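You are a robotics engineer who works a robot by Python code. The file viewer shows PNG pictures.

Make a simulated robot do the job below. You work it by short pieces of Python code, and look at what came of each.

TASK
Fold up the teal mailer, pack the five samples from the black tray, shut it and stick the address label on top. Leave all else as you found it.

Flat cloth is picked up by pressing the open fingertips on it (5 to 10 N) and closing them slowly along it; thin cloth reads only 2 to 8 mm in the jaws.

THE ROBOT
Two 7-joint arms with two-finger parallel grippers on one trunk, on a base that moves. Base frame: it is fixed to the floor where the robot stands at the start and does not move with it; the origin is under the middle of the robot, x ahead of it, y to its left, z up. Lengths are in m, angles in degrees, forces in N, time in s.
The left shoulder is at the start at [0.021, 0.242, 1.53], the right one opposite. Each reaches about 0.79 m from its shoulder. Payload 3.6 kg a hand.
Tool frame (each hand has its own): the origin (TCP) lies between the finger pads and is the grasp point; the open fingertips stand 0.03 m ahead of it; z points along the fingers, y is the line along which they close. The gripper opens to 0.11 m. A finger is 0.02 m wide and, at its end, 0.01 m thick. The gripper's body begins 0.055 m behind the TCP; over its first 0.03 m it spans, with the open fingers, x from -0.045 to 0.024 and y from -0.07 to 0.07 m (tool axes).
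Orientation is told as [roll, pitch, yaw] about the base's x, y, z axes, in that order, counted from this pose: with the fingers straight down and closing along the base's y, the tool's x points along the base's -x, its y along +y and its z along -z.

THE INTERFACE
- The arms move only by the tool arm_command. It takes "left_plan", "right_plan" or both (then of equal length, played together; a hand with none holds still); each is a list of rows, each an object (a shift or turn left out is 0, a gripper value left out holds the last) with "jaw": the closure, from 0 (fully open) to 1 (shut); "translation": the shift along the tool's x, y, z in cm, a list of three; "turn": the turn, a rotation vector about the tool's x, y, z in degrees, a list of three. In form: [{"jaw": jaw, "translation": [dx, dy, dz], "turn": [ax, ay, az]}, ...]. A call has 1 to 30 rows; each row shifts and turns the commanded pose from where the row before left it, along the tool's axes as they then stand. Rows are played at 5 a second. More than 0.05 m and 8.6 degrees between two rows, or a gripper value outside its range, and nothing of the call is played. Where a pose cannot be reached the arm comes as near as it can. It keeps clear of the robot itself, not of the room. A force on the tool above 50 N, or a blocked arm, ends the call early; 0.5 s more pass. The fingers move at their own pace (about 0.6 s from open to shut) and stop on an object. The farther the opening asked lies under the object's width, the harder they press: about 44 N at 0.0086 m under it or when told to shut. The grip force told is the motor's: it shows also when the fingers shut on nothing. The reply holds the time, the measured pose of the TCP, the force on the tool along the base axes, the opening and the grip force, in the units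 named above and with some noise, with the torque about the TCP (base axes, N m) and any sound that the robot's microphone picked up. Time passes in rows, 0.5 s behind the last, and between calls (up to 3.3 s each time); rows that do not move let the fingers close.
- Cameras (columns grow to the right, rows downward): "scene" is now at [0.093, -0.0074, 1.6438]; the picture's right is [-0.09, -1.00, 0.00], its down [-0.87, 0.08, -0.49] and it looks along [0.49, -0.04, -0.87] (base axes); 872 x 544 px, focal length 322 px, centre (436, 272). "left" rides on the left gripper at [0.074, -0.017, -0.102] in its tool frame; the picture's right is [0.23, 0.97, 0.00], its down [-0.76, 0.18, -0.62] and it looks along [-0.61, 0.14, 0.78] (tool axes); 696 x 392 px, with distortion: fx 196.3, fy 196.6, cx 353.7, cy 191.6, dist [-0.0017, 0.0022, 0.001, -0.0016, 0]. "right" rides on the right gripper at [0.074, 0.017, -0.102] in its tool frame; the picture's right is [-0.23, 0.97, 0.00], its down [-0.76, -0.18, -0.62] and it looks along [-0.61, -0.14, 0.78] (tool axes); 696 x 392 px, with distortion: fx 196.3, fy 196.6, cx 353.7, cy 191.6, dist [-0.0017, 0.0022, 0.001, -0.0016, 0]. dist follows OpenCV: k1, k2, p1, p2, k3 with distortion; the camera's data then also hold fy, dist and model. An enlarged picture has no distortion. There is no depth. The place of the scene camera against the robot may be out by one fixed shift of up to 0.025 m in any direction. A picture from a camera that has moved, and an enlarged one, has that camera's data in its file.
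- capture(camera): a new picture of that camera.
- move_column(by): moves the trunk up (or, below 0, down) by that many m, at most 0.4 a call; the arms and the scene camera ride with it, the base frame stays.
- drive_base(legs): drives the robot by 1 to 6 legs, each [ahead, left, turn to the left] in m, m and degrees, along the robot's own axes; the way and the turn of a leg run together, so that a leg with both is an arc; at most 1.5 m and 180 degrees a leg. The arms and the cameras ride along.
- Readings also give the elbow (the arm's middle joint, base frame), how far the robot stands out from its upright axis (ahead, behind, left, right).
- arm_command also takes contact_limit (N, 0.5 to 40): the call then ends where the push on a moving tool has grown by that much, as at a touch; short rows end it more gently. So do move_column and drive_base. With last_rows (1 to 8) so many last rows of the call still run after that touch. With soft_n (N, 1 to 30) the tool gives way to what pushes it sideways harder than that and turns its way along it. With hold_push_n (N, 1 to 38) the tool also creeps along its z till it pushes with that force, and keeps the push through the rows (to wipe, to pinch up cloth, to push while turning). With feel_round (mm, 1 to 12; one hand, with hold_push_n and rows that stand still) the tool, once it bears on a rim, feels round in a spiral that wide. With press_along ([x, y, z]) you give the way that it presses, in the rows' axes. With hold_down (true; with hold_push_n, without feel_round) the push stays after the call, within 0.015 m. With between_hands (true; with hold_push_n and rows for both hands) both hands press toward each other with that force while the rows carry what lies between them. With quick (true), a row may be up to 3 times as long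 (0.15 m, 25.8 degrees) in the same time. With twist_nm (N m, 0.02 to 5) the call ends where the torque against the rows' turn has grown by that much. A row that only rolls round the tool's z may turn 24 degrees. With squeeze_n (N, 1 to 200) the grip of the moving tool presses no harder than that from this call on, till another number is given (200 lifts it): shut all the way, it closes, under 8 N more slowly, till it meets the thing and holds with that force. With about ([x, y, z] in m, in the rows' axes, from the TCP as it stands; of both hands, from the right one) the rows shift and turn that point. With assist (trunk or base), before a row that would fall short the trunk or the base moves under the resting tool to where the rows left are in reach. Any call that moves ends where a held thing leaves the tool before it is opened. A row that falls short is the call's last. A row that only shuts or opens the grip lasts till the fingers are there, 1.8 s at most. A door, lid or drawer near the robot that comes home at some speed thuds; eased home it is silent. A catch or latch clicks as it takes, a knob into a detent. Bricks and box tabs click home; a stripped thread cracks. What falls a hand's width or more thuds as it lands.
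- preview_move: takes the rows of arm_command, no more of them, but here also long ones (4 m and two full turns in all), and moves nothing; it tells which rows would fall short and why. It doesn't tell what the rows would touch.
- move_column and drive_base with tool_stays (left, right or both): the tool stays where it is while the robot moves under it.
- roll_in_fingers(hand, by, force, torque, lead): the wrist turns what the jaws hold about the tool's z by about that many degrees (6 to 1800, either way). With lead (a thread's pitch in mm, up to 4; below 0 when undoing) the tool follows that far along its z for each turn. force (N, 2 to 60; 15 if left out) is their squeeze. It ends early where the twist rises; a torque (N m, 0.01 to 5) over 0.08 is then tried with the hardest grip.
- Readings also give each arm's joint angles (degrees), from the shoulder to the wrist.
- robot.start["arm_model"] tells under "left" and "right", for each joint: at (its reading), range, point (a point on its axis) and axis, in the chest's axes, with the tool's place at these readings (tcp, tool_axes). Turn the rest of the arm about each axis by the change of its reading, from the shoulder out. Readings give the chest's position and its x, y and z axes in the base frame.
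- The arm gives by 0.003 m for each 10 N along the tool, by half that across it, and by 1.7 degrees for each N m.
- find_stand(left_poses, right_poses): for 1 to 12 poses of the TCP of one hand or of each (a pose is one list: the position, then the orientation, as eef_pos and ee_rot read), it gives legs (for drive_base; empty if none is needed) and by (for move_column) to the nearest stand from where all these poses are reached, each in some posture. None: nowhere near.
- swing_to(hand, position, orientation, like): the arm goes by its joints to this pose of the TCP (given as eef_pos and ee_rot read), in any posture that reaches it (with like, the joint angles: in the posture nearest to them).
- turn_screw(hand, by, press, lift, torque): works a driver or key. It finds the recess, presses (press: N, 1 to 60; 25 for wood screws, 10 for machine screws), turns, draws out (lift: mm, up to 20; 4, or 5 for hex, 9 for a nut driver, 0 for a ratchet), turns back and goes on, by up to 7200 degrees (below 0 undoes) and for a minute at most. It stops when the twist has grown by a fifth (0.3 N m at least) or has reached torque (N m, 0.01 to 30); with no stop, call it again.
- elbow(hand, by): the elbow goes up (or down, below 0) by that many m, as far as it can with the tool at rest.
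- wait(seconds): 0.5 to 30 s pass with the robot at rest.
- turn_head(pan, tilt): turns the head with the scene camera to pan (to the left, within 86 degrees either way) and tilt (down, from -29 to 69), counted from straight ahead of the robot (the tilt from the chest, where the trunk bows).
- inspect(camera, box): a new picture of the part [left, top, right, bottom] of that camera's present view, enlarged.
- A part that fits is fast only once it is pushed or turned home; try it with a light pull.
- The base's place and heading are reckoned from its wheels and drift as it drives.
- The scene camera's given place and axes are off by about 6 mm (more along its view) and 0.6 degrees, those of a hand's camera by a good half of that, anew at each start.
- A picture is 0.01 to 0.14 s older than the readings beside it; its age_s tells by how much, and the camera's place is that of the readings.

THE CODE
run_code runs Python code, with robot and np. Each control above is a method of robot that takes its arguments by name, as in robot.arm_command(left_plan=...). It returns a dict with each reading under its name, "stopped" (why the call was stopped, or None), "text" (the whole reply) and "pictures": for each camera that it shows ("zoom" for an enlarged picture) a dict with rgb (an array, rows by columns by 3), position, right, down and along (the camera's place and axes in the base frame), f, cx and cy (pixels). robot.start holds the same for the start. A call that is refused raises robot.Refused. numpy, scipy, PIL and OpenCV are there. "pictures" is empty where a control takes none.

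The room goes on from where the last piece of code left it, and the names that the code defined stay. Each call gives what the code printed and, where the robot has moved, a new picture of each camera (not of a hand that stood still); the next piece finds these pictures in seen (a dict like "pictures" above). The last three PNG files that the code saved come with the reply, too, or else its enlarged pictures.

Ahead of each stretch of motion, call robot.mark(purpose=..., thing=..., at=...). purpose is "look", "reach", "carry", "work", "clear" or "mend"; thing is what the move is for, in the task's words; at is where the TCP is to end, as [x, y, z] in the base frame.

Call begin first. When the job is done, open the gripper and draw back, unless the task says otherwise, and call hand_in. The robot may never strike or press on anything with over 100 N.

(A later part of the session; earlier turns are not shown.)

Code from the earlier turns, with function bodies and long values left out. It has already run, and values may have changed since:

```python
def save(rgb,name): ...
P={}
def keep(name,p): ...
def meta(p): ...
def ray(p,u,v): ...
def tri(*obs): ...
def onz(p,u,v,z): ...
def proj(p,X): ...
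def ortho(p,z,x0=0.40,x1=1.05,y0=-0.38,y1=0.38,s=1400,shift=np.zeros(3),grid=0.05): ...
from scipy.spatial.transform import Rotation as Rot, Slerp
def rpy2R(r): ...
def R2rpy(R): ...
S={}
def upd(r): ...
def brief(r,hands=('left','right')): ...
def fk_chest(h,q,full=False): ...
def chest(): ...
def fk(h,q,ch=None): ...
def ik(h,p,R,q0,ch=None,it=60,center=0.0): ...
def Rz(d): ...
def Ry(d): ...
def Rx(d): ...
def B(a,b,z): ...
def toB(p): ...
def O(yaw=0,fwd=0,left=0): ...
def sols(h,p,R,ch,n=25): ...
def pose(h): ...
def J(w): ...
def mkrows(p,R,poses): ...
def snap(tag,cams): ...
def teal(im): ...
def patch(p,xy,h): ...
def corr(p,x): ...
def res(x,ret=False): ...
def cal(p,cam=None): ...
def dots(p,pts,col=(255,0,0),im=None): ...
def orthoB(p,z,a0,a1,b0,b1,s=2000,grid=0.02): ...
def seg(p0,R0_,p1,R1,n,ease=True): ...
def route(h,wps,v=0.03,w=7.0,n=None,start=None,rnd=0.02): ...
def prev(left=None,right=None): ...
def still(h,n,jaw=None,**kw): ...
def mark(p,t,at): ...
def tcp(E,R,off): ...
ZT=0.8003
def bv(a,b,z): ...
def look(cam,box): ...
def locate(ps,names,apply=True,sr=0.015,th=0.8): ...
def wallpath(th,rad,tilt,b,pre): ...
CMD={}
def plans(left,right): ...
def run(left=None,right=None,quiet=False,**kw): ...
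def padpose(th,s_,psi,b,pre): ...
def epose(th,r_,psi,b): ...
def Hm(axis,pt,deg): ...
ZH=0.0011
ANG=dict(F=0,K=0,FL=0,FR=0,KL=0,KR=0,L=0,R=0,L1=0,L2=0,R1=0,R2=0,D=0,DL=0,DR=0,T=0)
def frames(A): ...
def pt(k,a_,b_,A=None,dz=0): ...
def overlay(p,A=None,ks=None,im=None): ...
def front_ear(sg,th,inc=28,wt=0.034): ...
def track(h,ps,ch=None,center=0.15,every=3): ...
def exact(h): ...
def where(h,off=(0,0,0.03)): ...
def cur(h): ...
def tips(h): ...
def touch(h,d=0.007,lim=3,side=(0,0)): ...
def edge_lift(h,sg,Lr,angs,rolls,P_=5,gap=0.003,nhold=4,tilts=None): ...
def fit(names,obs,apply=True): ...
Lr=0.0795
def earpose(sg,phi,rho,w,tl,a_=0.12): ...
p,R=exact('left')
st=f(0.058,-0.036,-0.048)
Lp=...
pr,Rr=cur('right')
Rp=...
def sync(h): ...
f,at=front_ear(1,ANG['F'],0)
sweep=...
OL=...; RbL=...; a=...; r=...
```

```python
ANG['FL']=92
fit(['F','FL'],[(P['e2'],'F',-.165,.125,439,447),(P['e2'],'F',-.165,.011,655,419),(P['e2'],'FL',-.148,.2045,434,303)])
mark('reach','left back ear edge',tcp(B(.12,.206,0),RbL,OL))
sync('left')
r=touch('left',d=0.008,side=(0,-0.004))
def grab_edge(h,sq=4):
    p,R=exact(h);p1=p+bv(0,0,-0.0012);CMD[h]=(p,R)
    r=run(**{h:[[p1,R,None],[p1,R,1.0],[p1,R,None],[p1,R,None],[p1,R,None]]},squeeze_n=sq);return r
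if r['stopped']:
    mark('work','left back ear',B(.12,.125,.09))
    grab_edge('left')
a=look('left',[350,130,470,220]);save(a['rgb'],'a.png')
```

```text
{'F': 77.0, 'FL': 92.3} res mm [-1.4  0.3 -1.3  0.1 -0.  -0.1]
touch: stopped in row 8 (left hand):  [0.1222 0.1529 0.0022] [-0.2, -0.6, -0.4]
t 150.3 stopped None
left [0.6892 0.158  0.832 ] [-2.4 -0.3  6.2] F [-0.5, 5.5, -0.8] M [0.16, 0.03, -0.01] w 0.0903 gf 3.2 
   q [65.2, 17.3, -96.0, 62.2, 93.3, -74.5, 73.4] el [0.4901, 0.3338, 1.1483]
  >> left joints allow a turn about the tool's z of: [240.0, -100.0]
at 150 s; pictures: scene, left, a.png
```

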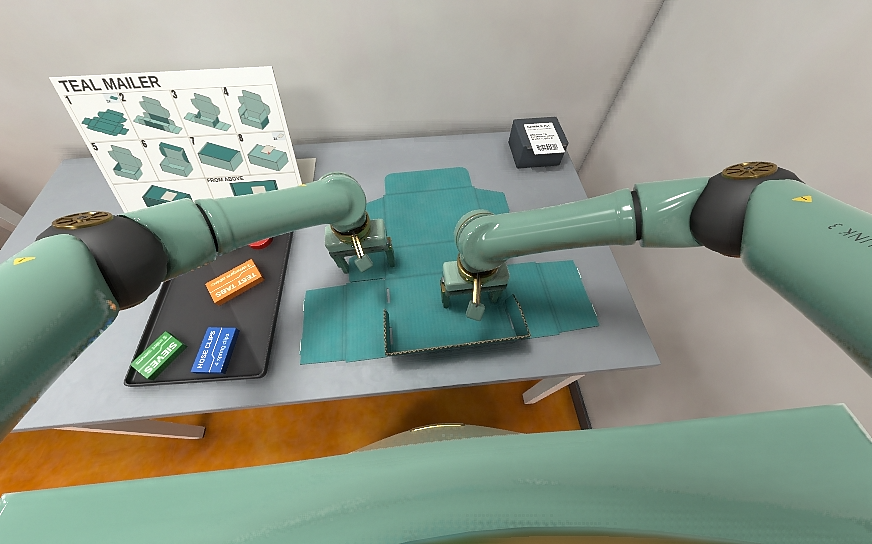

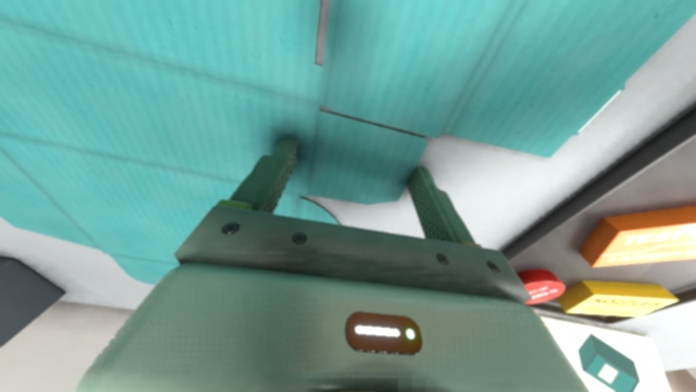

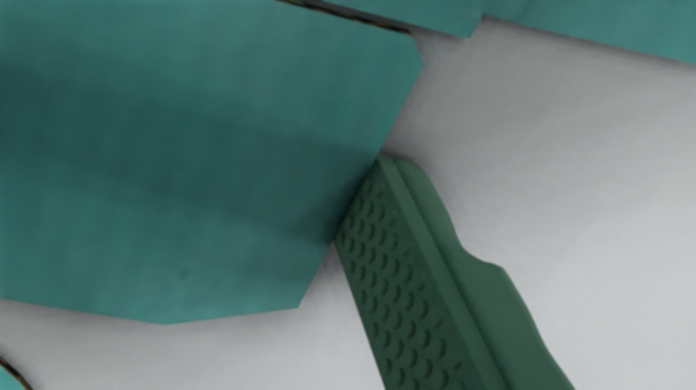

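```python
p,R=cur('left');pk=p.copy()
ps=[[pk+bv(0,0,-0.0012),R,None]]*2+[[pk+bv(0,-Lr*(1-np.cos(t)),Lr*np.sin(t)),R,None] for t in np.radians([0,0.8,2,3.6,5.5,8,11,14,17.5,21,25,29,33,37,42,46,50])]
run(left=ps);print(where('left',(0,S['left_grip_width']/2,.03)))
a=look('left',[280,100,470,220]);save(a['rgb'],'a.png')
```

```text
t 156.7 stopped None
left [0.6927 0.129  0.894 ] [-2.  -0.3  6.2] F [1.0, 5.5, 5.1] M [0.41, 0.03, -0.05] w 0.09 gf 2.8 
   q [71.5, 17.3, -95.5, 70.5, 98.0, -83.2, 83.0] el [0.5048, 0.3334, 1.1792]
  >> left joints allow a turn about the tool's z of: [250.0, -90.0]
[0.121  0.1722 0.0628]
at 157 s; pictures: scene, left, a.png
```

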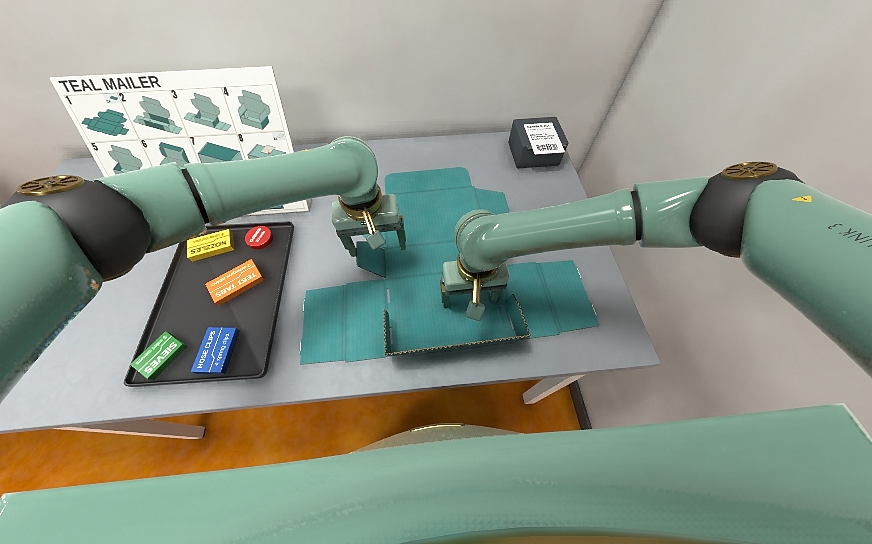

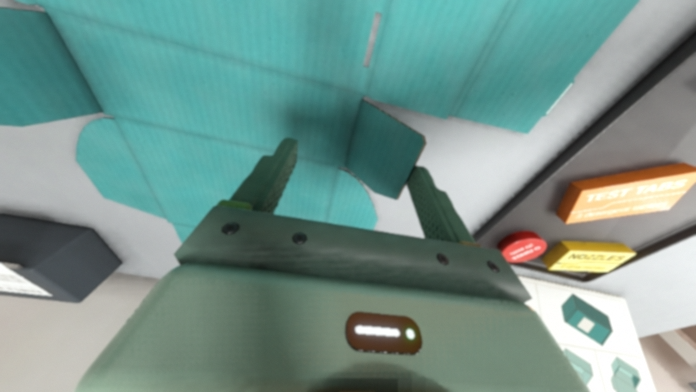

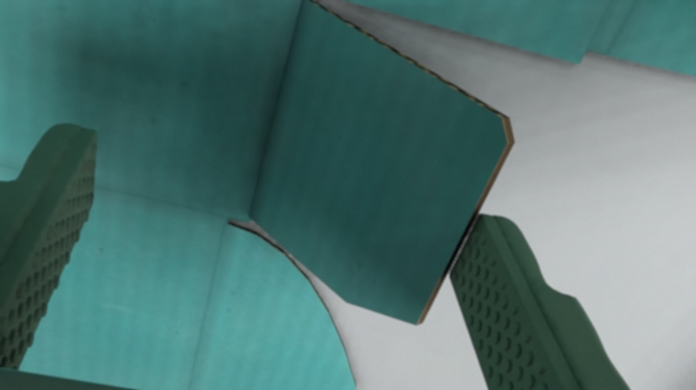

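```python
def earpad(sg,phi,s_,w,tl,pre=0,a_=0.12):
    t=np.radians(phi);q=np.radians(tl);R=O(0,0,-sg*tl)
    E=B(a_,sg*(.125+(Lr-pre)*np.cos(t)-s_*np.sin(q)),ZH+(Lr-pre)*np.sin(t)-s_*np.cos(q))
    return [tcp(E,R,(0,sg*w/2,.03)),R,J(w)]
w=0.09
down=[earpose(1,ph,rho,w,tl) for ph,rho,tl in[(48,.085,4),(42,.088,7),(33,.088,11),(23,.088,15)]]+[earpad(1,21,0.015,w,18,-0.005)]
up=[earpad(1,ph,0.015,ww,tl) for ph,ww,tl in[(24,w,18),(33,w,17),(44,.08,15),(56,.065,12),(68,.05,9)]]+[earpose(1,ph,0.06,0.04,tl) for ph,tl in zip([80,92,103,114,125,136,146,155,162,166,168],[7,6,6,6,7,8,9,10,10,10,10])]
prev(left=down+up)
mark('work','left back ear',up[-1][0])
run(left=down,squeeze_n=200,quiet=True)
a=look('left',[280,100,470,220]);save(a['rgb'],'a.png')
run(left=up+[up[-1]]*5);print(where('left',(0,0.02,.03)))
a=look('left',[250,100,470,220]);save(a['rgb'],'b.png');P['e1']=a
ps=[earpose(1,ph,0.06,0.04,tl) for ph,tl in zip([160,146,130,114,98,84,74],[10,9,8,6,4,2,0])]
run(left=ps)
a=look('left',[250,100,470,220]);save(a['rgb'],'c.png');P['e3']=a
```

```text
preview: every row is in reach
t 164.5 stopped None
left [0.6973 0.0543 0.8497] [-10.    0.2   6. ] F [-0.1, -0.4, -0.1] M [0.02, -0.01, -0.01] w 0.0403 gf 0.1 
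   q [64.1, 5.2, -91.0, 53.7, 94.4, -73.1, 72.6] el [0.4995, 0.2704, 1.1431]
  >> left joints allow a turn about the tool's z of: [240.0, -100.0]
[0.1199 0.0655 0.0158]
t 166.3 stopped None
left [0.6899 0.1226 0.89  ] [-0.2 -0.2  5.8] F [-1.0, 0.8, 0.0] M [0.0, -0.02, 0.0] w 0.0403 gf 0.1 
   q [71.6, 15.3, -96.8, 69.0, 97.9, -84.0, 84.0] el [0.5089, 0.3266, 1.1757]
  >> left joints allow a turn about the tool's z of: [250.0, -90.0]
at 166 s; pictures: scene, left, a.png, b.png, c.png
```

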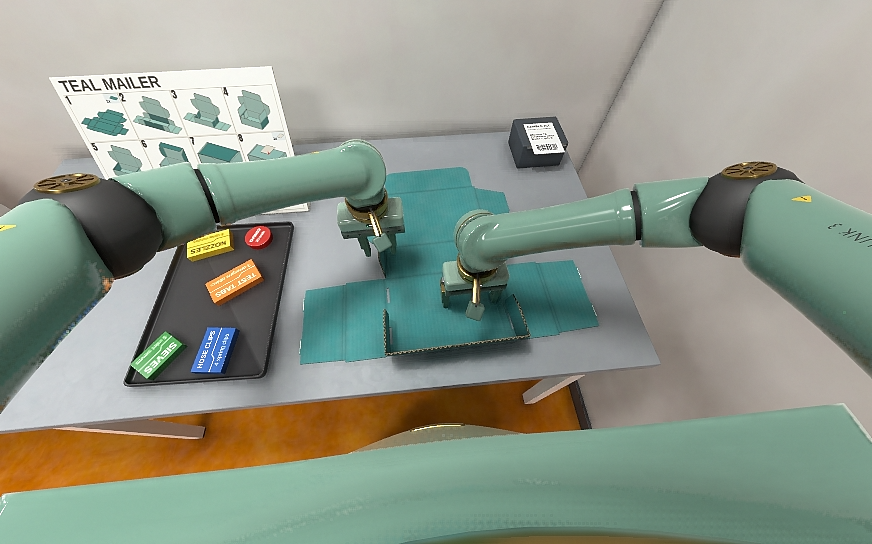

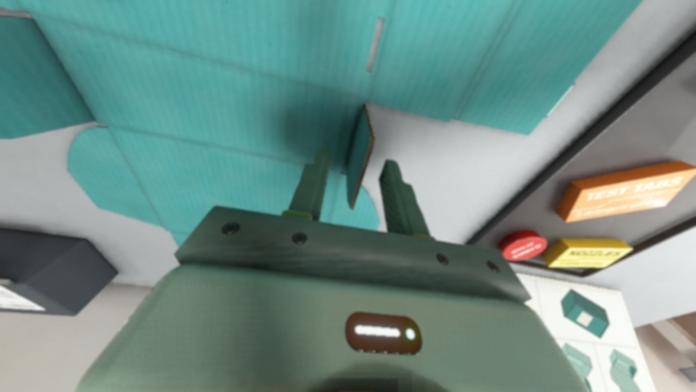

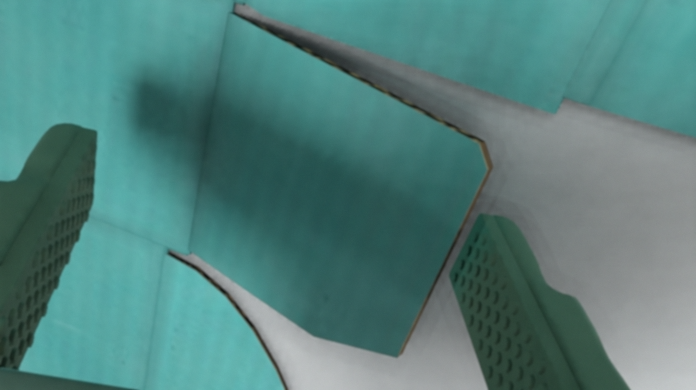

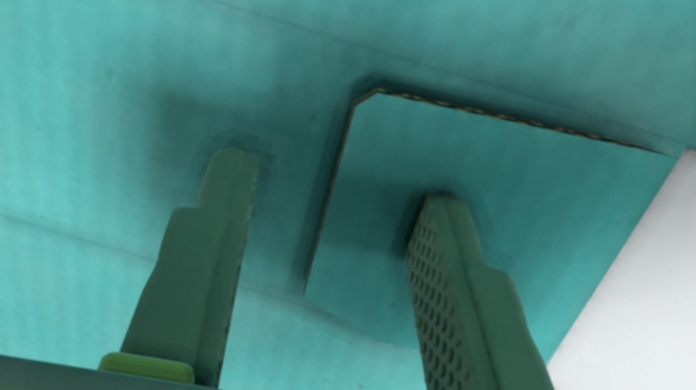

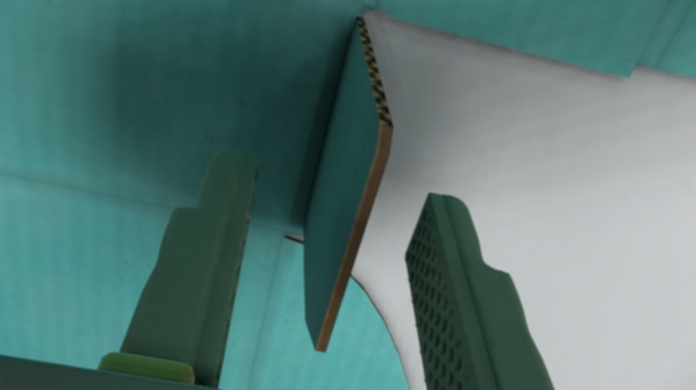

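```python
ANG['KL']=88
fit(['KL'],[(P['e3'],'KL',.148,.2045,320,350),(P['e3'],'KL',.091,.2045,383,155)])
def turnK(p,R,deg,a_=0.084):
    Q=Rot.from_rotvec(bv(0,-1,0)*np.radians(deg)).as_matrix();c=B(a_,0,ZH);return [c+Q@(p-c),Q@R,None]
sync('left')
Rg=O(0,-10,0);pg=tcp(B(.128,.1255,.041),Rg,(0,0,.03))
ps=route('left',[(pg,Rg,J(0.025))],v=0.012,w=4)
lift=[turnK(pg,Rg,d) for d in[1.5,4,8,13,19,25,31,37,42,46,48]]
r=prev(left=ps+lift)
if 'every row' in r['text']:
    mark('reach','left back ear',pg)
    run(left=ps+[[pg,Rg,1.0]])
    a=look('left',[250,100,470,220]);save(a['rgb'],'a.png')
    mark('work','back wall',lift[-1][0])
    run(left=lift+[lift[-1]]*2);print(S['right_force'])
    ANG['K']=48;ANG['KL']=90
    a=look('scene',[300,130,600,385]);save(overlay(a),'b.png');P['e2']=a
```

```text
{'KL': 89.0} res mm [-0.1  0.4  0.7 -2.9]
preview: every row is in reach
t 168.0 stopped None
left [0.7043 0.1252 0.8715] [-0.1 10.1  5.9] F [0.1, -3.5, -0.1] M [-0.21, 0.02, 0.06] w 0.0021 gf 44.4 
   q [69.0, 5.8, -92.7, 44.8, 110.0, -91.2, 69.2] el [0.5118, 0.2696, 1.1672]
  >> left joints allow a turn about the tool's z of: [240.0, -110.0]
t 170.7 stopped None
left [0.6378 0.1193 0.8852] [ -0.4 -37.3   6.1] F [2.3, -3.1, -2.9] M [-0.16, 0.18, -0.18] w 0.0021 gf 43.9 
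   q [66.0, 23.7, -108.9, 102.4, 43.2, -87.9, 130.3] el [0.4772, 0.3669, 1.1561]
  >> left joints allow a turn about the tool's z of: [330.0, -110.0]
[-2.6, -0.7, 26.3]
at 171 s; pictures: scene, left, a.png, b.png
```

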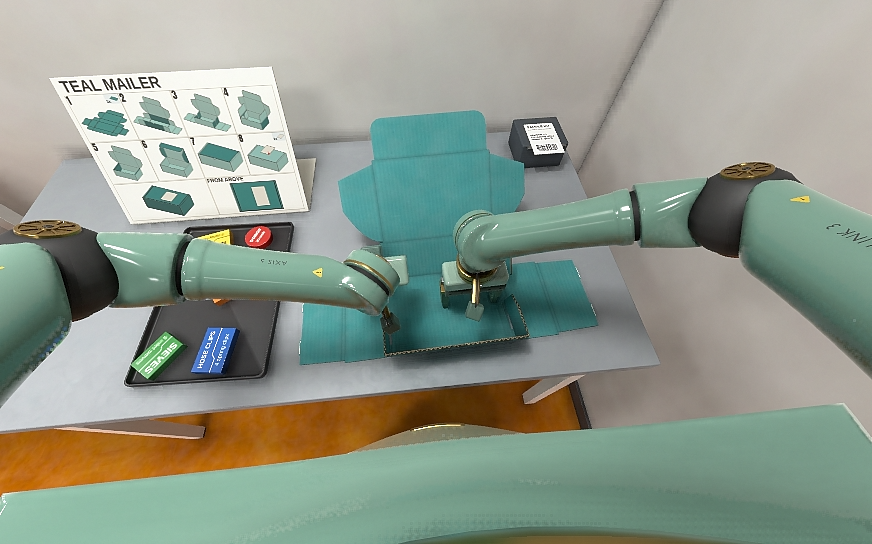

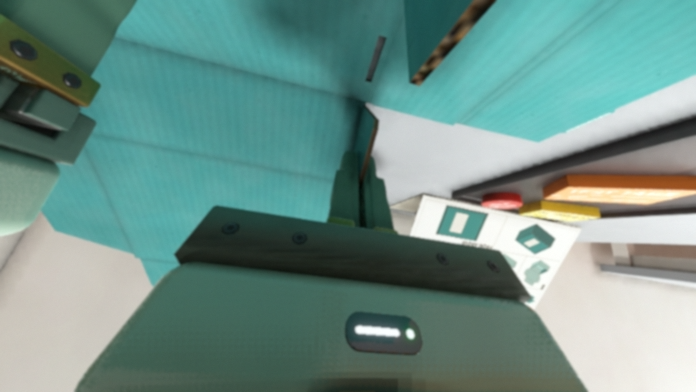

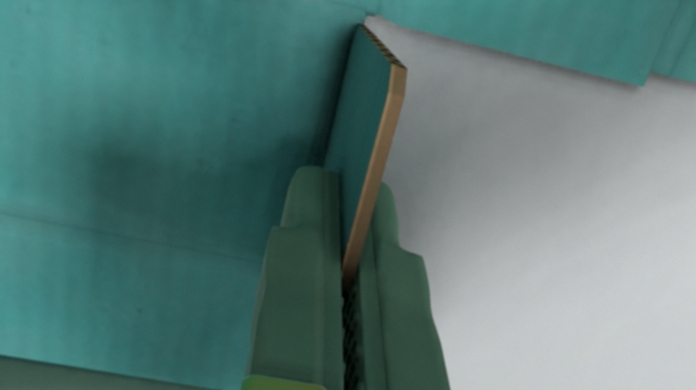

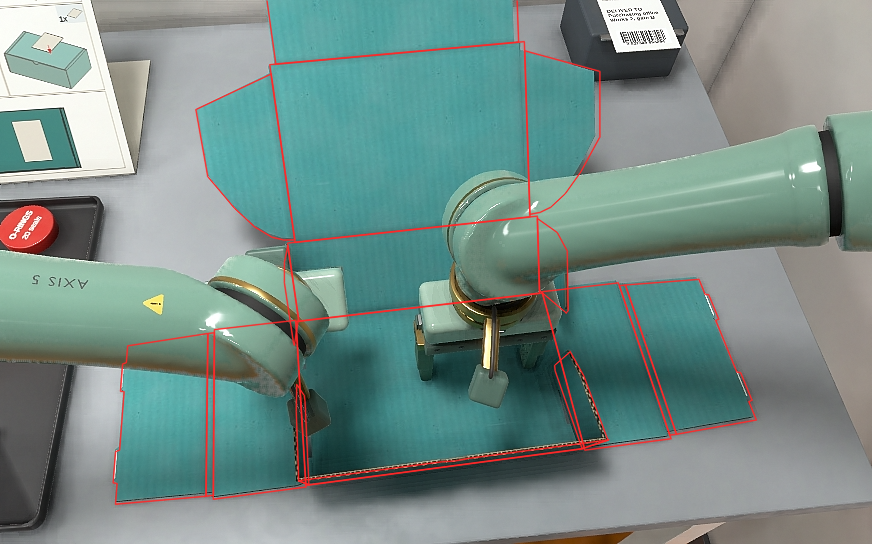

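```python
p,R=exact('right');CMD['right']=(p+np.array([0,0,-0.009]),R)
Rg=O(0,-12,0);pg=tcp(B(.085,-.127,.06),Rg,(0,0,.03))
ps=route('right',[(p+bv(0,0,.03),R),(tcp(B(.05,-.085,.115),O(0,-5,0),(0,0,.03)),O(0,-5,0),J(0.035)),(pg-Rg[:,2]*0.055,Rg),(pg-Rg[:,2]*0.01,Rg)],v=0.03)
r=prev(right=ps)
mark('reach','right back ear',pg)
run(right=ps);print(S['left_force'],where('right'))
a=look('scene',[285,215,620,385]);locate([a],['sLf','sRf','tLb','tLf','tRb','tRf','jFR','jFL'],sr=0.01);save(overlay(a),'a.png')
a=look('right',[230,100,450,220]);save(dots(a,tips('right'),im=overlay(a)),'b.png')
```

```text
preview: every row is in reach
t 173.9 stopped None
right [ 0.6874 -0.1306  0.8984] [ 0.2 12.4  6. ] F [-0.3, 0.6, 0.2] M [0.0, -0.01, 0.0] w 0.0355 gf 0.0 
   q [74.8, 25.0, -100.2, 69.8, 115.3, -90.7, 70.2] el [0.543, -0.3174, 1.1956]
  >> right joints allow a turn about the tool's z of: [120.0, -250.0]
[0.9, 1.2, 0.8] [ 0.0858 -0.1264  0.0684]
   sRf 0.81 [2. 3.]
   tLf 1.0 [2. 1.]
   tRb 1.0 [3.5 3.5]
   tRf 1.0 [4. 3.]
shift mm [2.5 2.7] turn 0.19
at 174 s; pictures: scene, right, a.png, b.png
```

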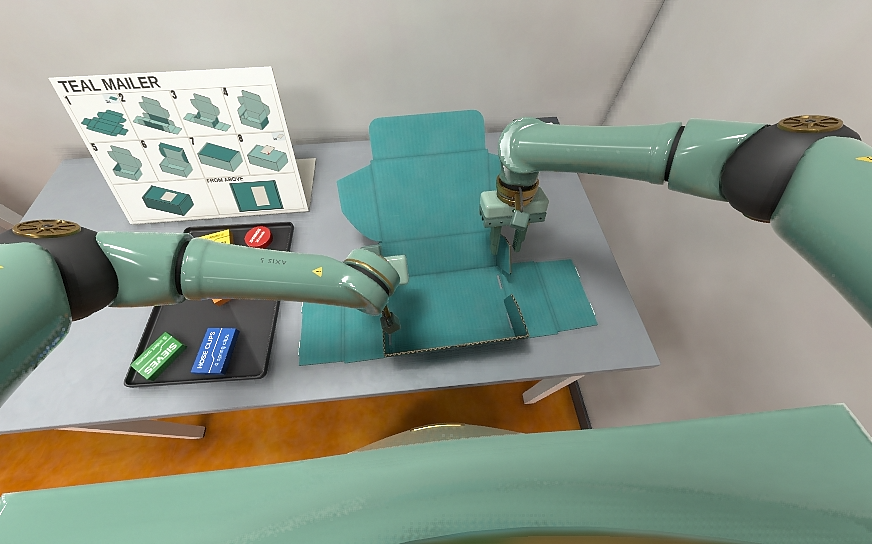

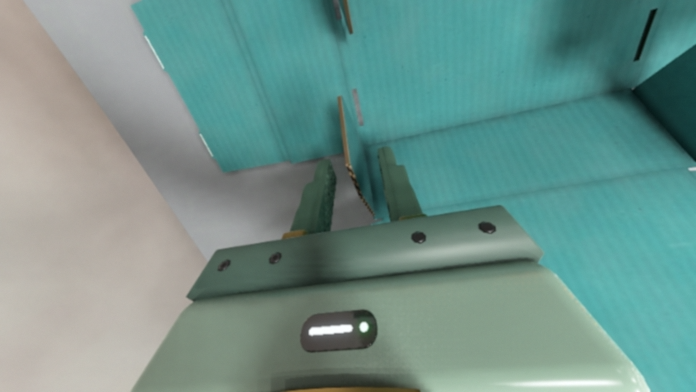

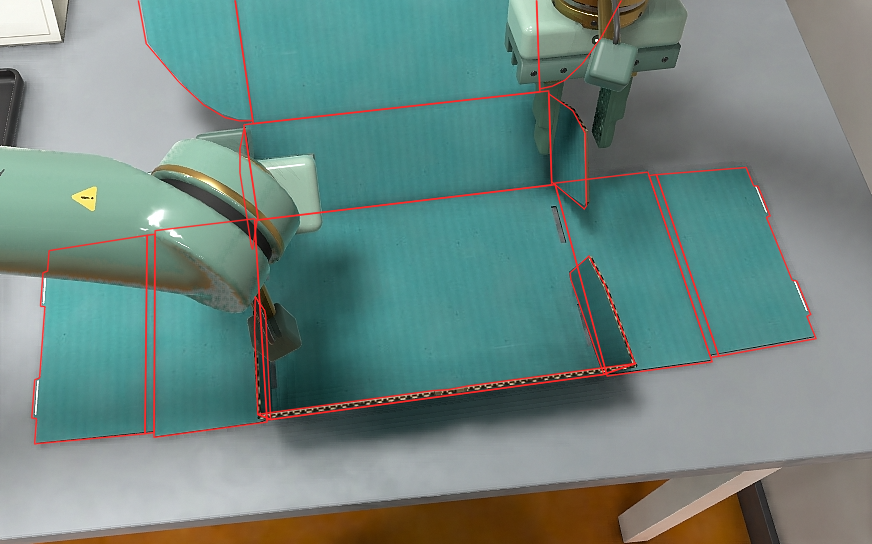

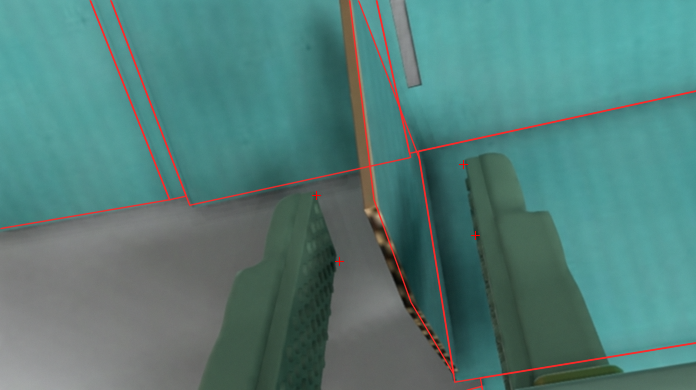

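```python
sync('right')
Rg=O(0,-12,0);pg=tcp(B(.085,-.1258,.06),Rg,(0,0,.03))
mark('reach','right back ear',pg)
run(right=route('right',[(pg,Rg,J(0.02))],v=0.008)+[[pg,Rg,1.0]],squeeze_n=200)
pl,Rl=cur('left')
RbL=O(0,0,-2.8)
mark('clear','left back ear',pl-Rl[:,2]*0.05)
run(left=[[pl,Rl,J(0.03)]]+seg(pl,Rl,pl-Rl[:,2]*0.045+bv(0,0,.01),Rl,3,False),quiet=True);print(S['right_force'])
Lp=route('left',[(B(.02,.19,.15),O(0,15,-2),0.0),(tcp(B(.015,.302,.04),RbL,OL),RbL),(tcp(B(.015,.302,.006),RbL,OL),RbL)],v=0.03,n=14)
Rp=[turnK(pg,Rg,d) for d in[0,0,1,3,7,12,17,22,27,32,36,39,40.5,40.5]]
r=prev(Lp,Rp)
if 'every row' in r['text']:
    mark('work','back wall',Rp[-1][0])
    run(Lp,Rp)
    ANG['K']=88.5;ANG['KR']=90
    a=look('scene',[285,215,620,385]);locate([a],['sLf','sLb','tLf','tRb','tRf','jFR','jFL'],sr=0.01);save(overlay(a),'a.png');P['e2']=a
    a=look('left',[330,110,490,230]);save(a['rgb'],'b.png')
```

```text
t 175.2 stopped None
right [ 0.6925 -0.1258  0.8889] [ 0.1 12.   6.2] F [-0.2, 1.5, -0.5] M [0.03, -0.05, 0.13] w 0.0019 gf 43.9 
   q [73.8, 23.4, -100.0, 67.2, 114.4, -89.8, 68.9] el [0.5432, -0.3083, 1.1943]
  >> right joints allow a turn about the tool's z of: [120.0, -240.0]
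[0.0, 0.7, -0.6]
preview: every row is in reach
t 180.5 stopped None
left [0.5741 0.2408 0.8401] [-2.7  0.2  6.2] F [0.3, -0.2, 0.5] M [0.02, 0.04, 0.04] w 0.1101 gf 0.1 
   q [64.6, 42.4, -102.8, 97.8, 82.4, -70.7, 86.2] el [0.4329, 0.4544, 1.1709]
right [ 0.6344 -0.1332  0.8757] [ -0.1 -28.1   6.3] F [0.0, -0.5, 1.2] M [0.02, 0.19, -0.04] w 0.0019 gf 43.3 
   q [64.6, 40.3, -106.1, 109.5, 45.1, -75.6, 111.6] el [0.4918, -0.3939, 1.1669]
  >> left joints allow a turn about the tool's z of: [260.0, -80.0]
  >> right joints allow a turn about the tool's z of: [130.0, -310.0]
   tLf 1.0 [-0.5 -2. ]
   tRf 0.99 [0. 0.]
shift mm [-0.2 -0.9] turn 0.05
at 180 s; pictures: scene, right, left, a.png, b.png
```

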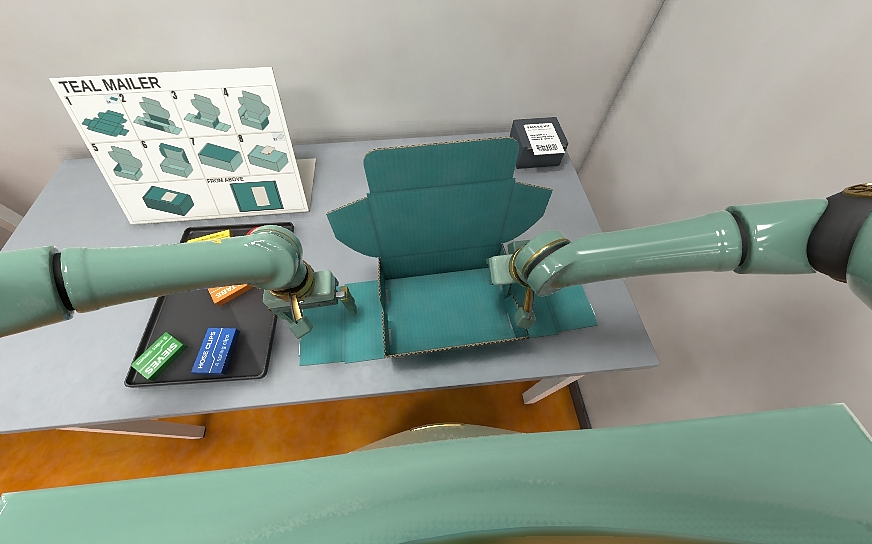

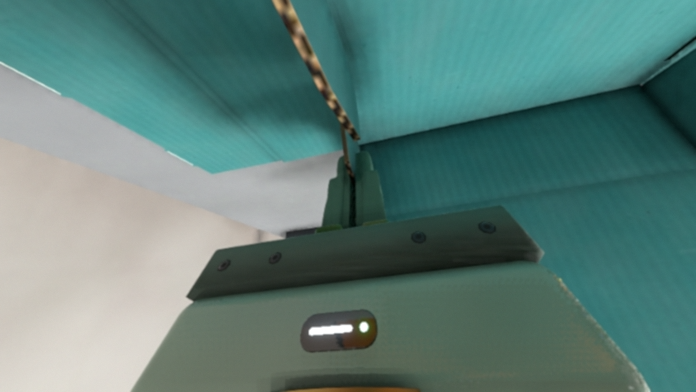

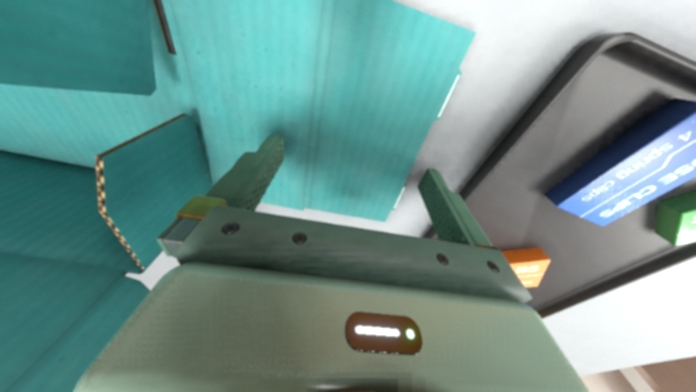

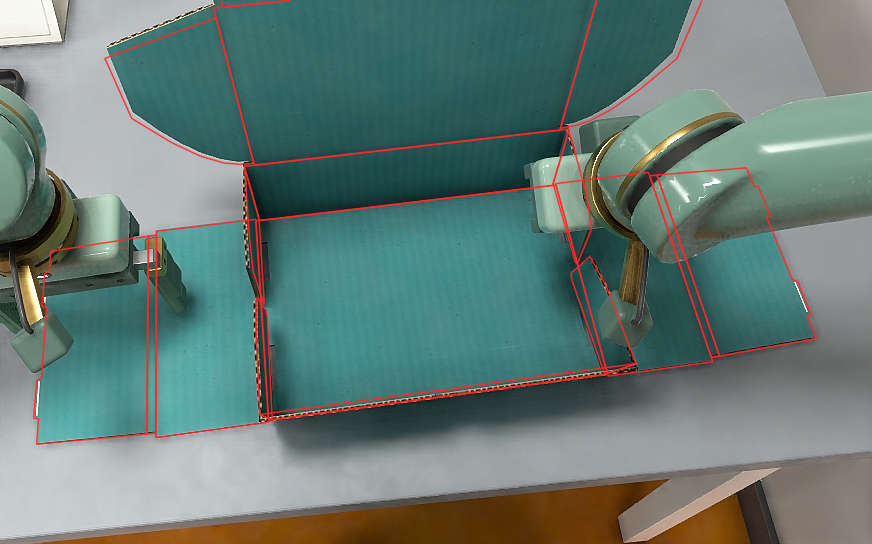

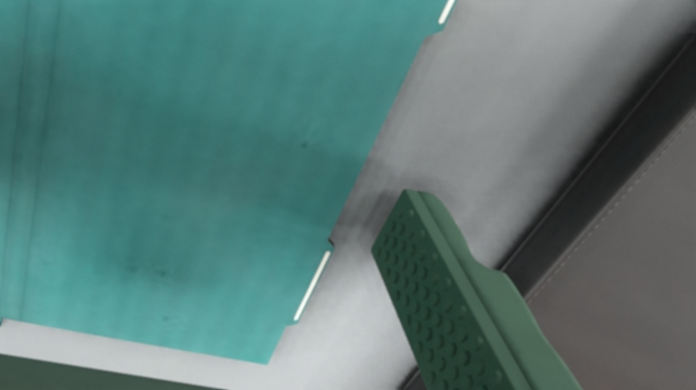

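```python
p,R=cur('right')
mark('work','teal mailer (hold by the ear)',p+bv(0,0,-.004))
run(right=seg(p,R,p+bv(0,0,-.004),R,2,False)+[[p+bv(0,0,-.004),R,None]]*2)
mark('reach','left side wall edge',tcp(B(.012,.297,0),RbL,OL))
sync('left');print(where('left',OL))
r=touch('left',d=0.01,side=(-0.003,-0.004))
if r['stopped']:
    mark('work','left side wall',B(.012,.25,.1))
    grab_edge('left',4);print(S['right_force'])
a=look('left',[330,110,490,230]);save(a['rgb'],'b.png')
```

```text
t 181.3 stopped None
right [ 0.6332 -0.1315  0.8736] [ -0.1 -28.7   6.2] F [-1.2, -2.3, 8.6] M [0.04, -0.04, -0.02] w 0.0019 gf 43.7 
   q [64.0, 40.2, -106.0, 109.4, 44.1, -75.6, 112.1] el [0.4885, -0.3943, 1.167]
  >> right joints allow a turn about the tool's z of: [130.0, -310.0]
[0.0135 0.3015 0.007 ]
touch: stopped in row 10 (left hand): [0.0137 0.244  0.0033] [-0.3, 0.3, 0.6]
t 189.7 stopped None
left [0.5724 0.2385 0.8319] [-2.3  0.4  6.4] F [-0.5, 5.3, 1.5] M [0.26, -0.01, 0.02] w 0.088 gf 2.8 
   q [63.7, 41.4, -102.9, 96.3, 81.6, -70.4, 86.4] el [0.4316, 0.4512, 1.166]
  >> left joints allow a turn about the tool's z of: [260.0, -80.0]
[2.2, -4.7, 0.5]
at 190 s; pictures: scene, left, b.png
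```

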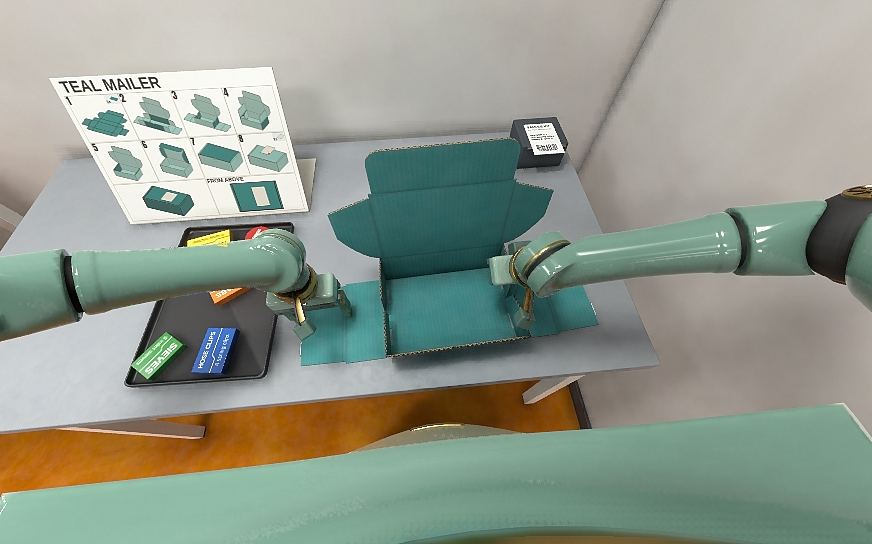

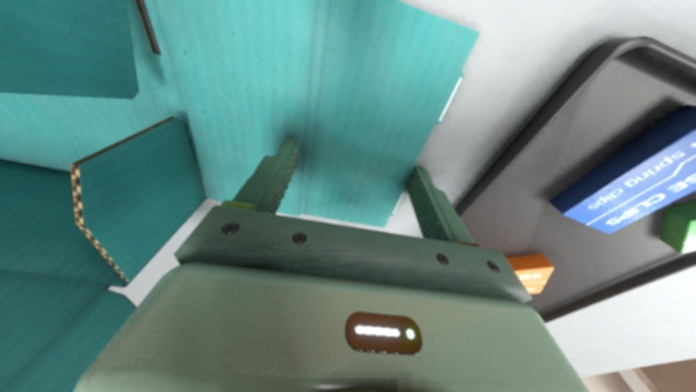

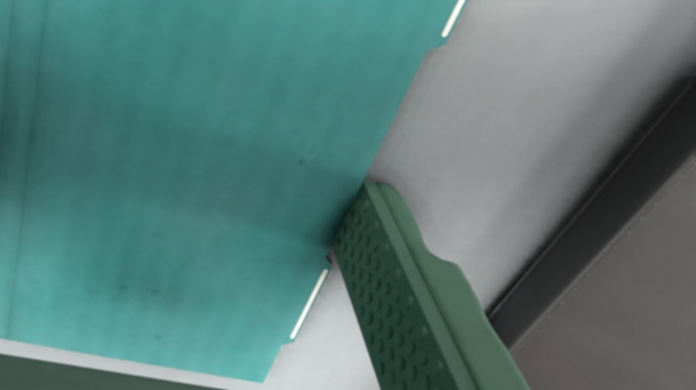

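```python
p,R=cur('left');pk=p.copy();Ls=0.1675
def sidearc(sg,deg): 
    t=np.radians(deg);return [pk+bv(0,-sg*(Ls*(1-np.cos(t))+0.003*min(1,deg/20)**2),Ls*np.sin(t)),R,None]
ps=[[pk+bv(0,0,-0.001),R,None]]*2+[sidearc(1,t) for t in[0,0.4,1,1.8,2.8,4,5.5,7.2,9,11,13,15,17,19,21.5,24,26.5,29,31.5,33.5,35]]
run(left=ps);print(where('left',(0,S['left_grip_width']/2,.03)),S['right_force'])
a=look('left',[200,20,520,230]);save(a['rgb'],'a.png')
a=look('scene',[260,230,440,385]);save(a['rgb'],'b.png');P['e2']=a
```

```text
t 196.8 stopped None
left [0.5768 0.2039 0.9276] [-2.6  0.3  6.2] F [0.2, -0.1, -1.1] M [-0.01, -0.02, 0.04] w 0.0587 gf 0.5 
   q [74.4, 42.0, -101.2, 109.0, 92.7, -83.1, 97.9] el [0.4518, 0.4536, 1.2112]
  >> left joints allow a turn about the tool's z of: [270.0, -70.0]
[0.014  0.2405 0.0953] [-0.7, 0.8, 0.9]
at 197 s; pictures: scene, left, a.png, b.png
```

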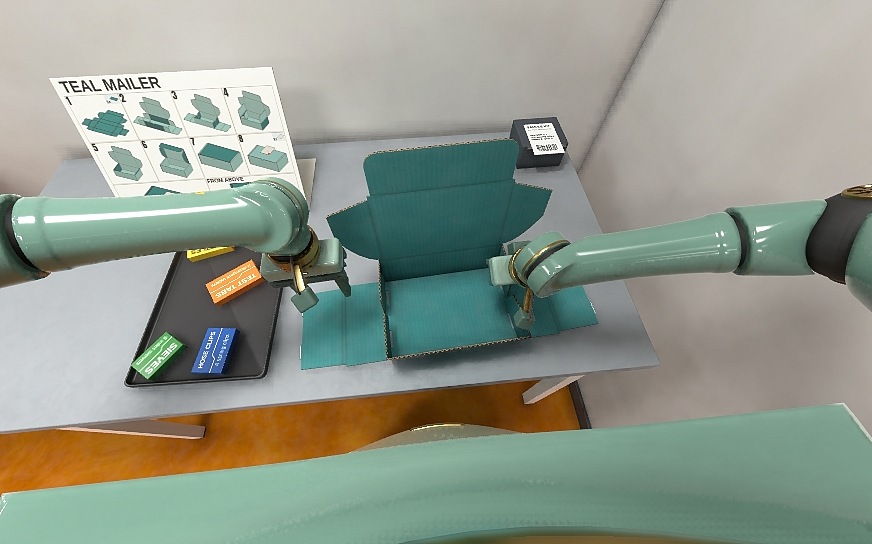

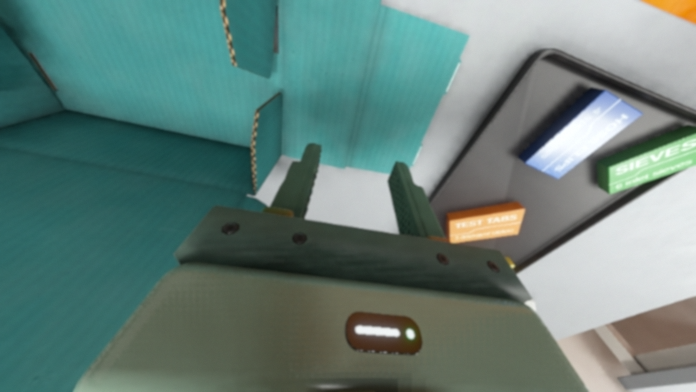

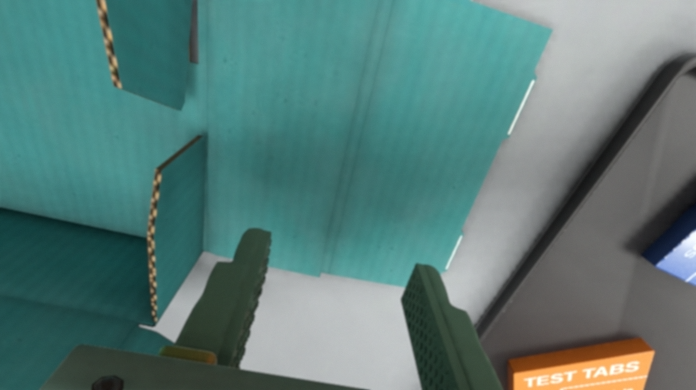

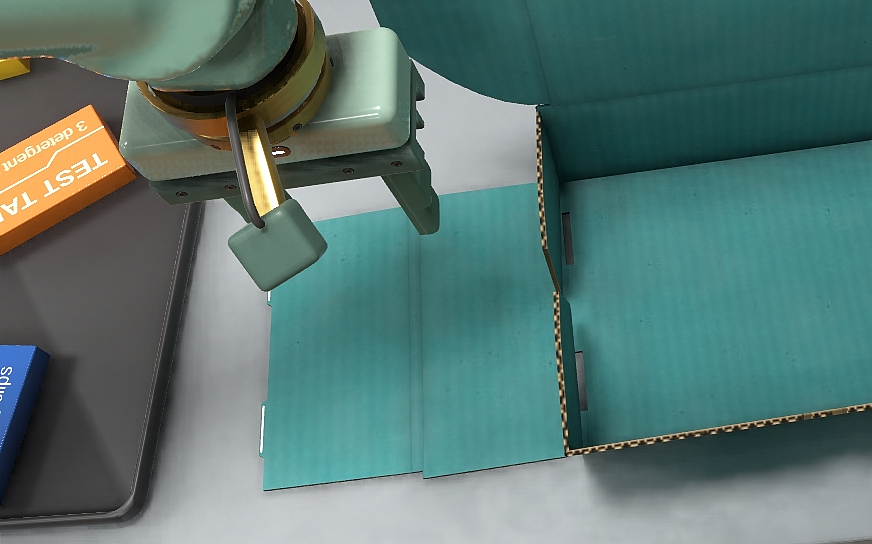

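```python
a=look('scene',[285,215,620,385]);locate([a],['sLf','sLb','tLf','tRf','jFL'],sr=0.015,th=0.75);save(overlay(a),'a.png')
def turnA(p,R,deg,b_):
    Q=Rot.from_rotvec(bv(1,0,0)*np.radians(deg)).as_matrix();c=B(0,b_,0);return [c+Q@(p-c),Q@R,None]
def backpose(sg,ang,rad,tl,a_=0.028,fw=12):
    "shut fingers, leading back corner of the tips at polar (rad, ang) about the side's base crease"
    t=np.radians(ang);R=O(0,fw,-sg*tl)
    return [tcp(B(a_,sg*(.128+rad*np.cos(t)),ZH+rad*np.sin(t)),R,(0,-sg*0.009,.029)),R,1.0]
sync('left');pR,RR=cur('right')
Rp=[turnA(pR,RR,d,-0.128) for d in np.r_[np.zeros(5),np.linspace(0,5.2,7)[1:]]]
Lp=route('left',[backpose(1,22,0.195,25,0.015,6),backpose(1,7,0.182,38,0.012,6)],v=0.02,n=11)
r=prev(Lp,Rp)
if 'every row' in r['text']:
    mark('mend','left side wall',Lp[-1][0])
    run(Lp,Rp,squeeze_n=200)
    a=look('left',[230,60,490,230]);save(a['rgb'],'b.png');P['e1']=a
    a=look('scene',[260,230,440,385]);save(a['rgb'],'c.png');P['e2']=a
```

```text
tLf 1.0 [-7.5 -3.5]
   tRf 1.0 [ 3.  -1.5]
shift mm [-2.3 -1.1] turn 1.02
preview: every row is in reach
t 202.3 stopped None
left [0.5498 0.3214 0.8416] [-38.6  -4.4  10.8] F [0.1, 0.3, 0.2] M [0.01, -0.02, 0.01] w 0.0 gf 33.5 
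   q [44.3, 64.1, -85.5, 90.9, 126.2, -37.1, 9.0] el [0.3197, 0.525, 1.1785]
right [ 0.6332 -0.1382  0.8742] [  5.5 -28.3   3.4] F [-0.1, 1.2, 0.1] M [-0.25, 0.13, 0.01] w 0.0019 gf 43.9 
   q [63.4, 43.6, -105.1, 109.9, 41.5, -67.9, 109.8] el [0.4795, -0.4131, 1.1701]
  >> left joints allow a turn about the tool's z of: [190.0, -190.0]
  >> right joints allow a turn about the tool's z of: [140.0, -310.0]
at 202 s; pictures: scene, right, left, a.png, b.png, c.png
```

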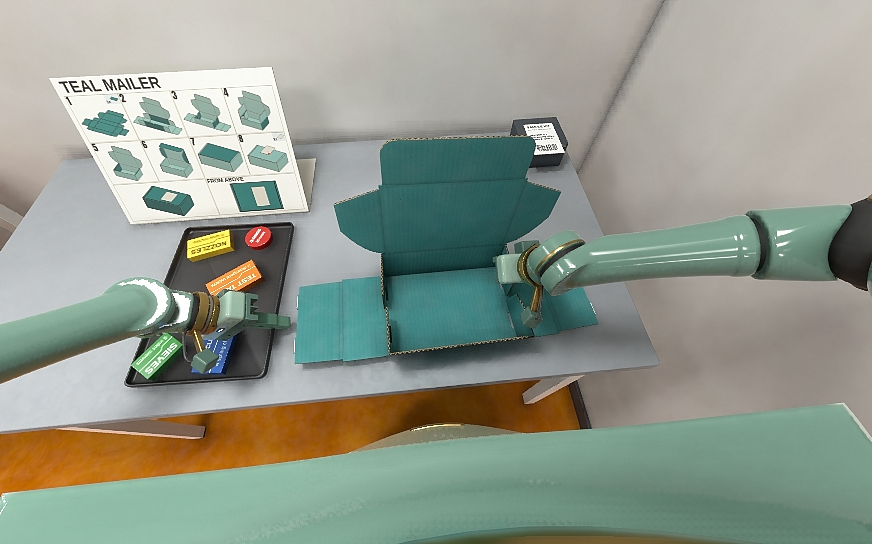

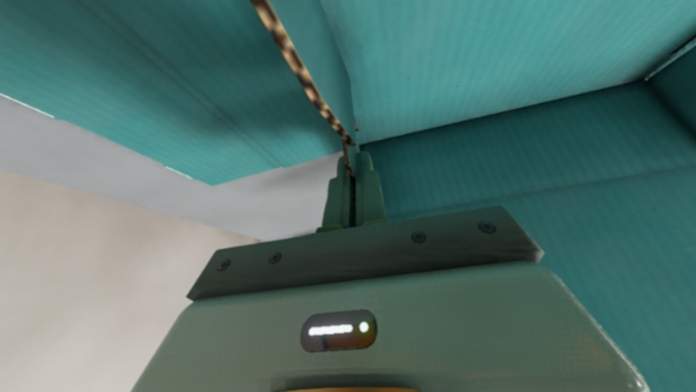

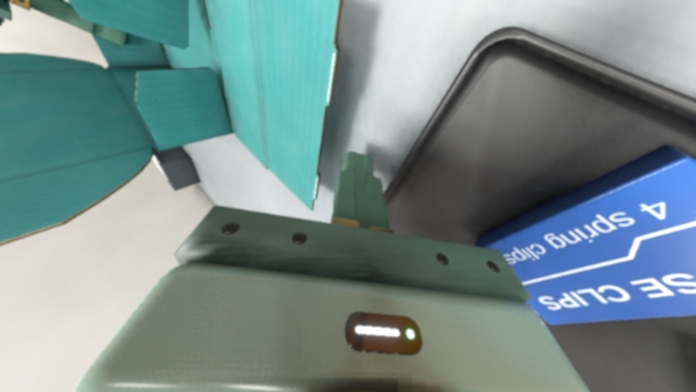

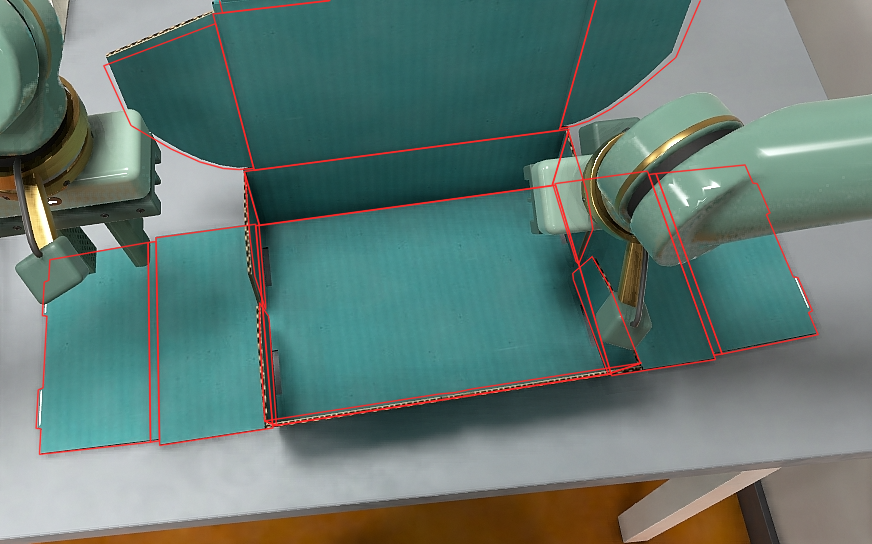

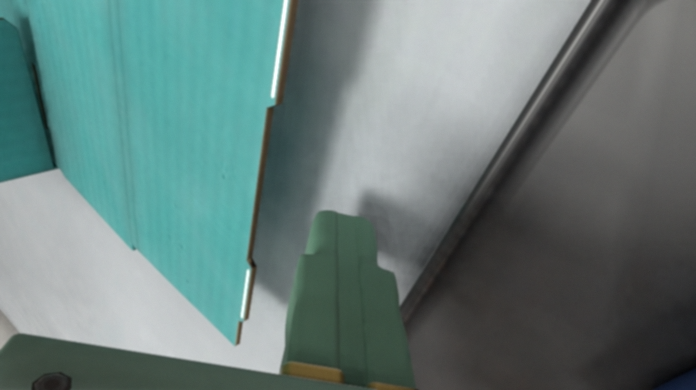

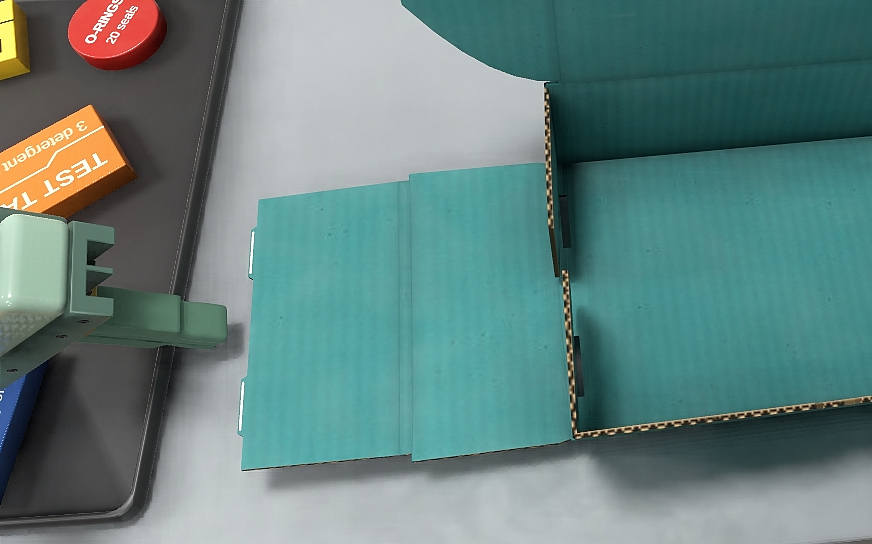

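```python
X,e=tri((P['e1'],237,343),(P['e2'],259,200));print(toB(X),e)
X,e=tri((P['e1'],134,249),(P['e2'],410,175));print(toB(X),e)
for u,v in[(242,469),(259,200)]: print(toB(onz(P['e2'],u,v,ZT+0.036)))
print(where('left',(0,-.009,.029)))
```

```text
[0.08069207 0.29296337 0.0318    ] [0.0009, 0.0009]
[0.08846364 0.20840231 0.025     ] [0.0003, 0.0003]
[-0.07625113  0.29229989  0.036     ]
[0.07916424 0.29204919 0.036     ]
[0.0117 0.309  0.0234]
at 202 s; pictures: none, as the robot has not moved
```

```python
Lp=[backpose(1,5.5,0.170,38,0.012,6),backpose(1,5.8,0.161,38,0.012,6),backpose(1,7.5,0.156,38,0.012,6)]
angs=[11,15.5,21,27,34,41,48,55,62,69,76,83,89,94]
Lp+=[backpose(1,t,np.interp(t,[7,20,45,60],[.156,.151,.145,.143]),np.interp(t,[10,94],[38,35]),np.interp(t,[30,90],[.012,.026]),np.interp(t,[20,70],[6,13])) for t in angs]
Rp=[turnA(pR,RR,d,-0.128) for d in [5.2,5.2,5.2,4.6,3.6,2.4,1.2,0.2,-0.4]]
r=prev(Lp,Rp)
if 'every row' in r['text']:
    mark('work','left side wall',Lp[-1][0])
    run(Lp+[Lp[-1]]*2,Rp)
    ANG.update(L=90,L1=7,L2=7)
    a=look('left',[130,20,520,260]);save(a['rgb'],'a.png');P['e1']=a
    a=look('scene',[300,200,600,385]);save(a['rgb'],'b.png');P['e2']=a;save(overlay(a),'c.png')
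```

```text
preview: every row is in reach
t 206.1 stopped None
left [0.5871 0.1307 0.9654] [-35.9 -10.4  14.9] F [0.1, 0.6, 1.3] M [-0.04, 0.0, 0.0] w 0.0 gf 34.3 
   q [63.1, 49.7, -91.4, 118.9, 66.3, -48.7, 96.5] el [0.4041, 0.4819, 1.1876]
right [ 0.6328 -0.132   0.8733] [ -0.3 -28.5   6.5] F [0.0, -0.3, 0.3] M [0.21, 0.17, -0.08] w 0.0019 gf 43.9 
   q [63.6, 40.3, -105.3, 109.5, 44.4, -76.1, 111.5] el [0.4887, -0.3956, 1.1664]
  >> left joints allow a turn about the tool's z of: [330.0, -80.0]
  >> right joints allow a turn about the tool's z of: [130.0, -310.0]
at 206 s; pictures: scene, right, left, a.png, b.png, c.png
```

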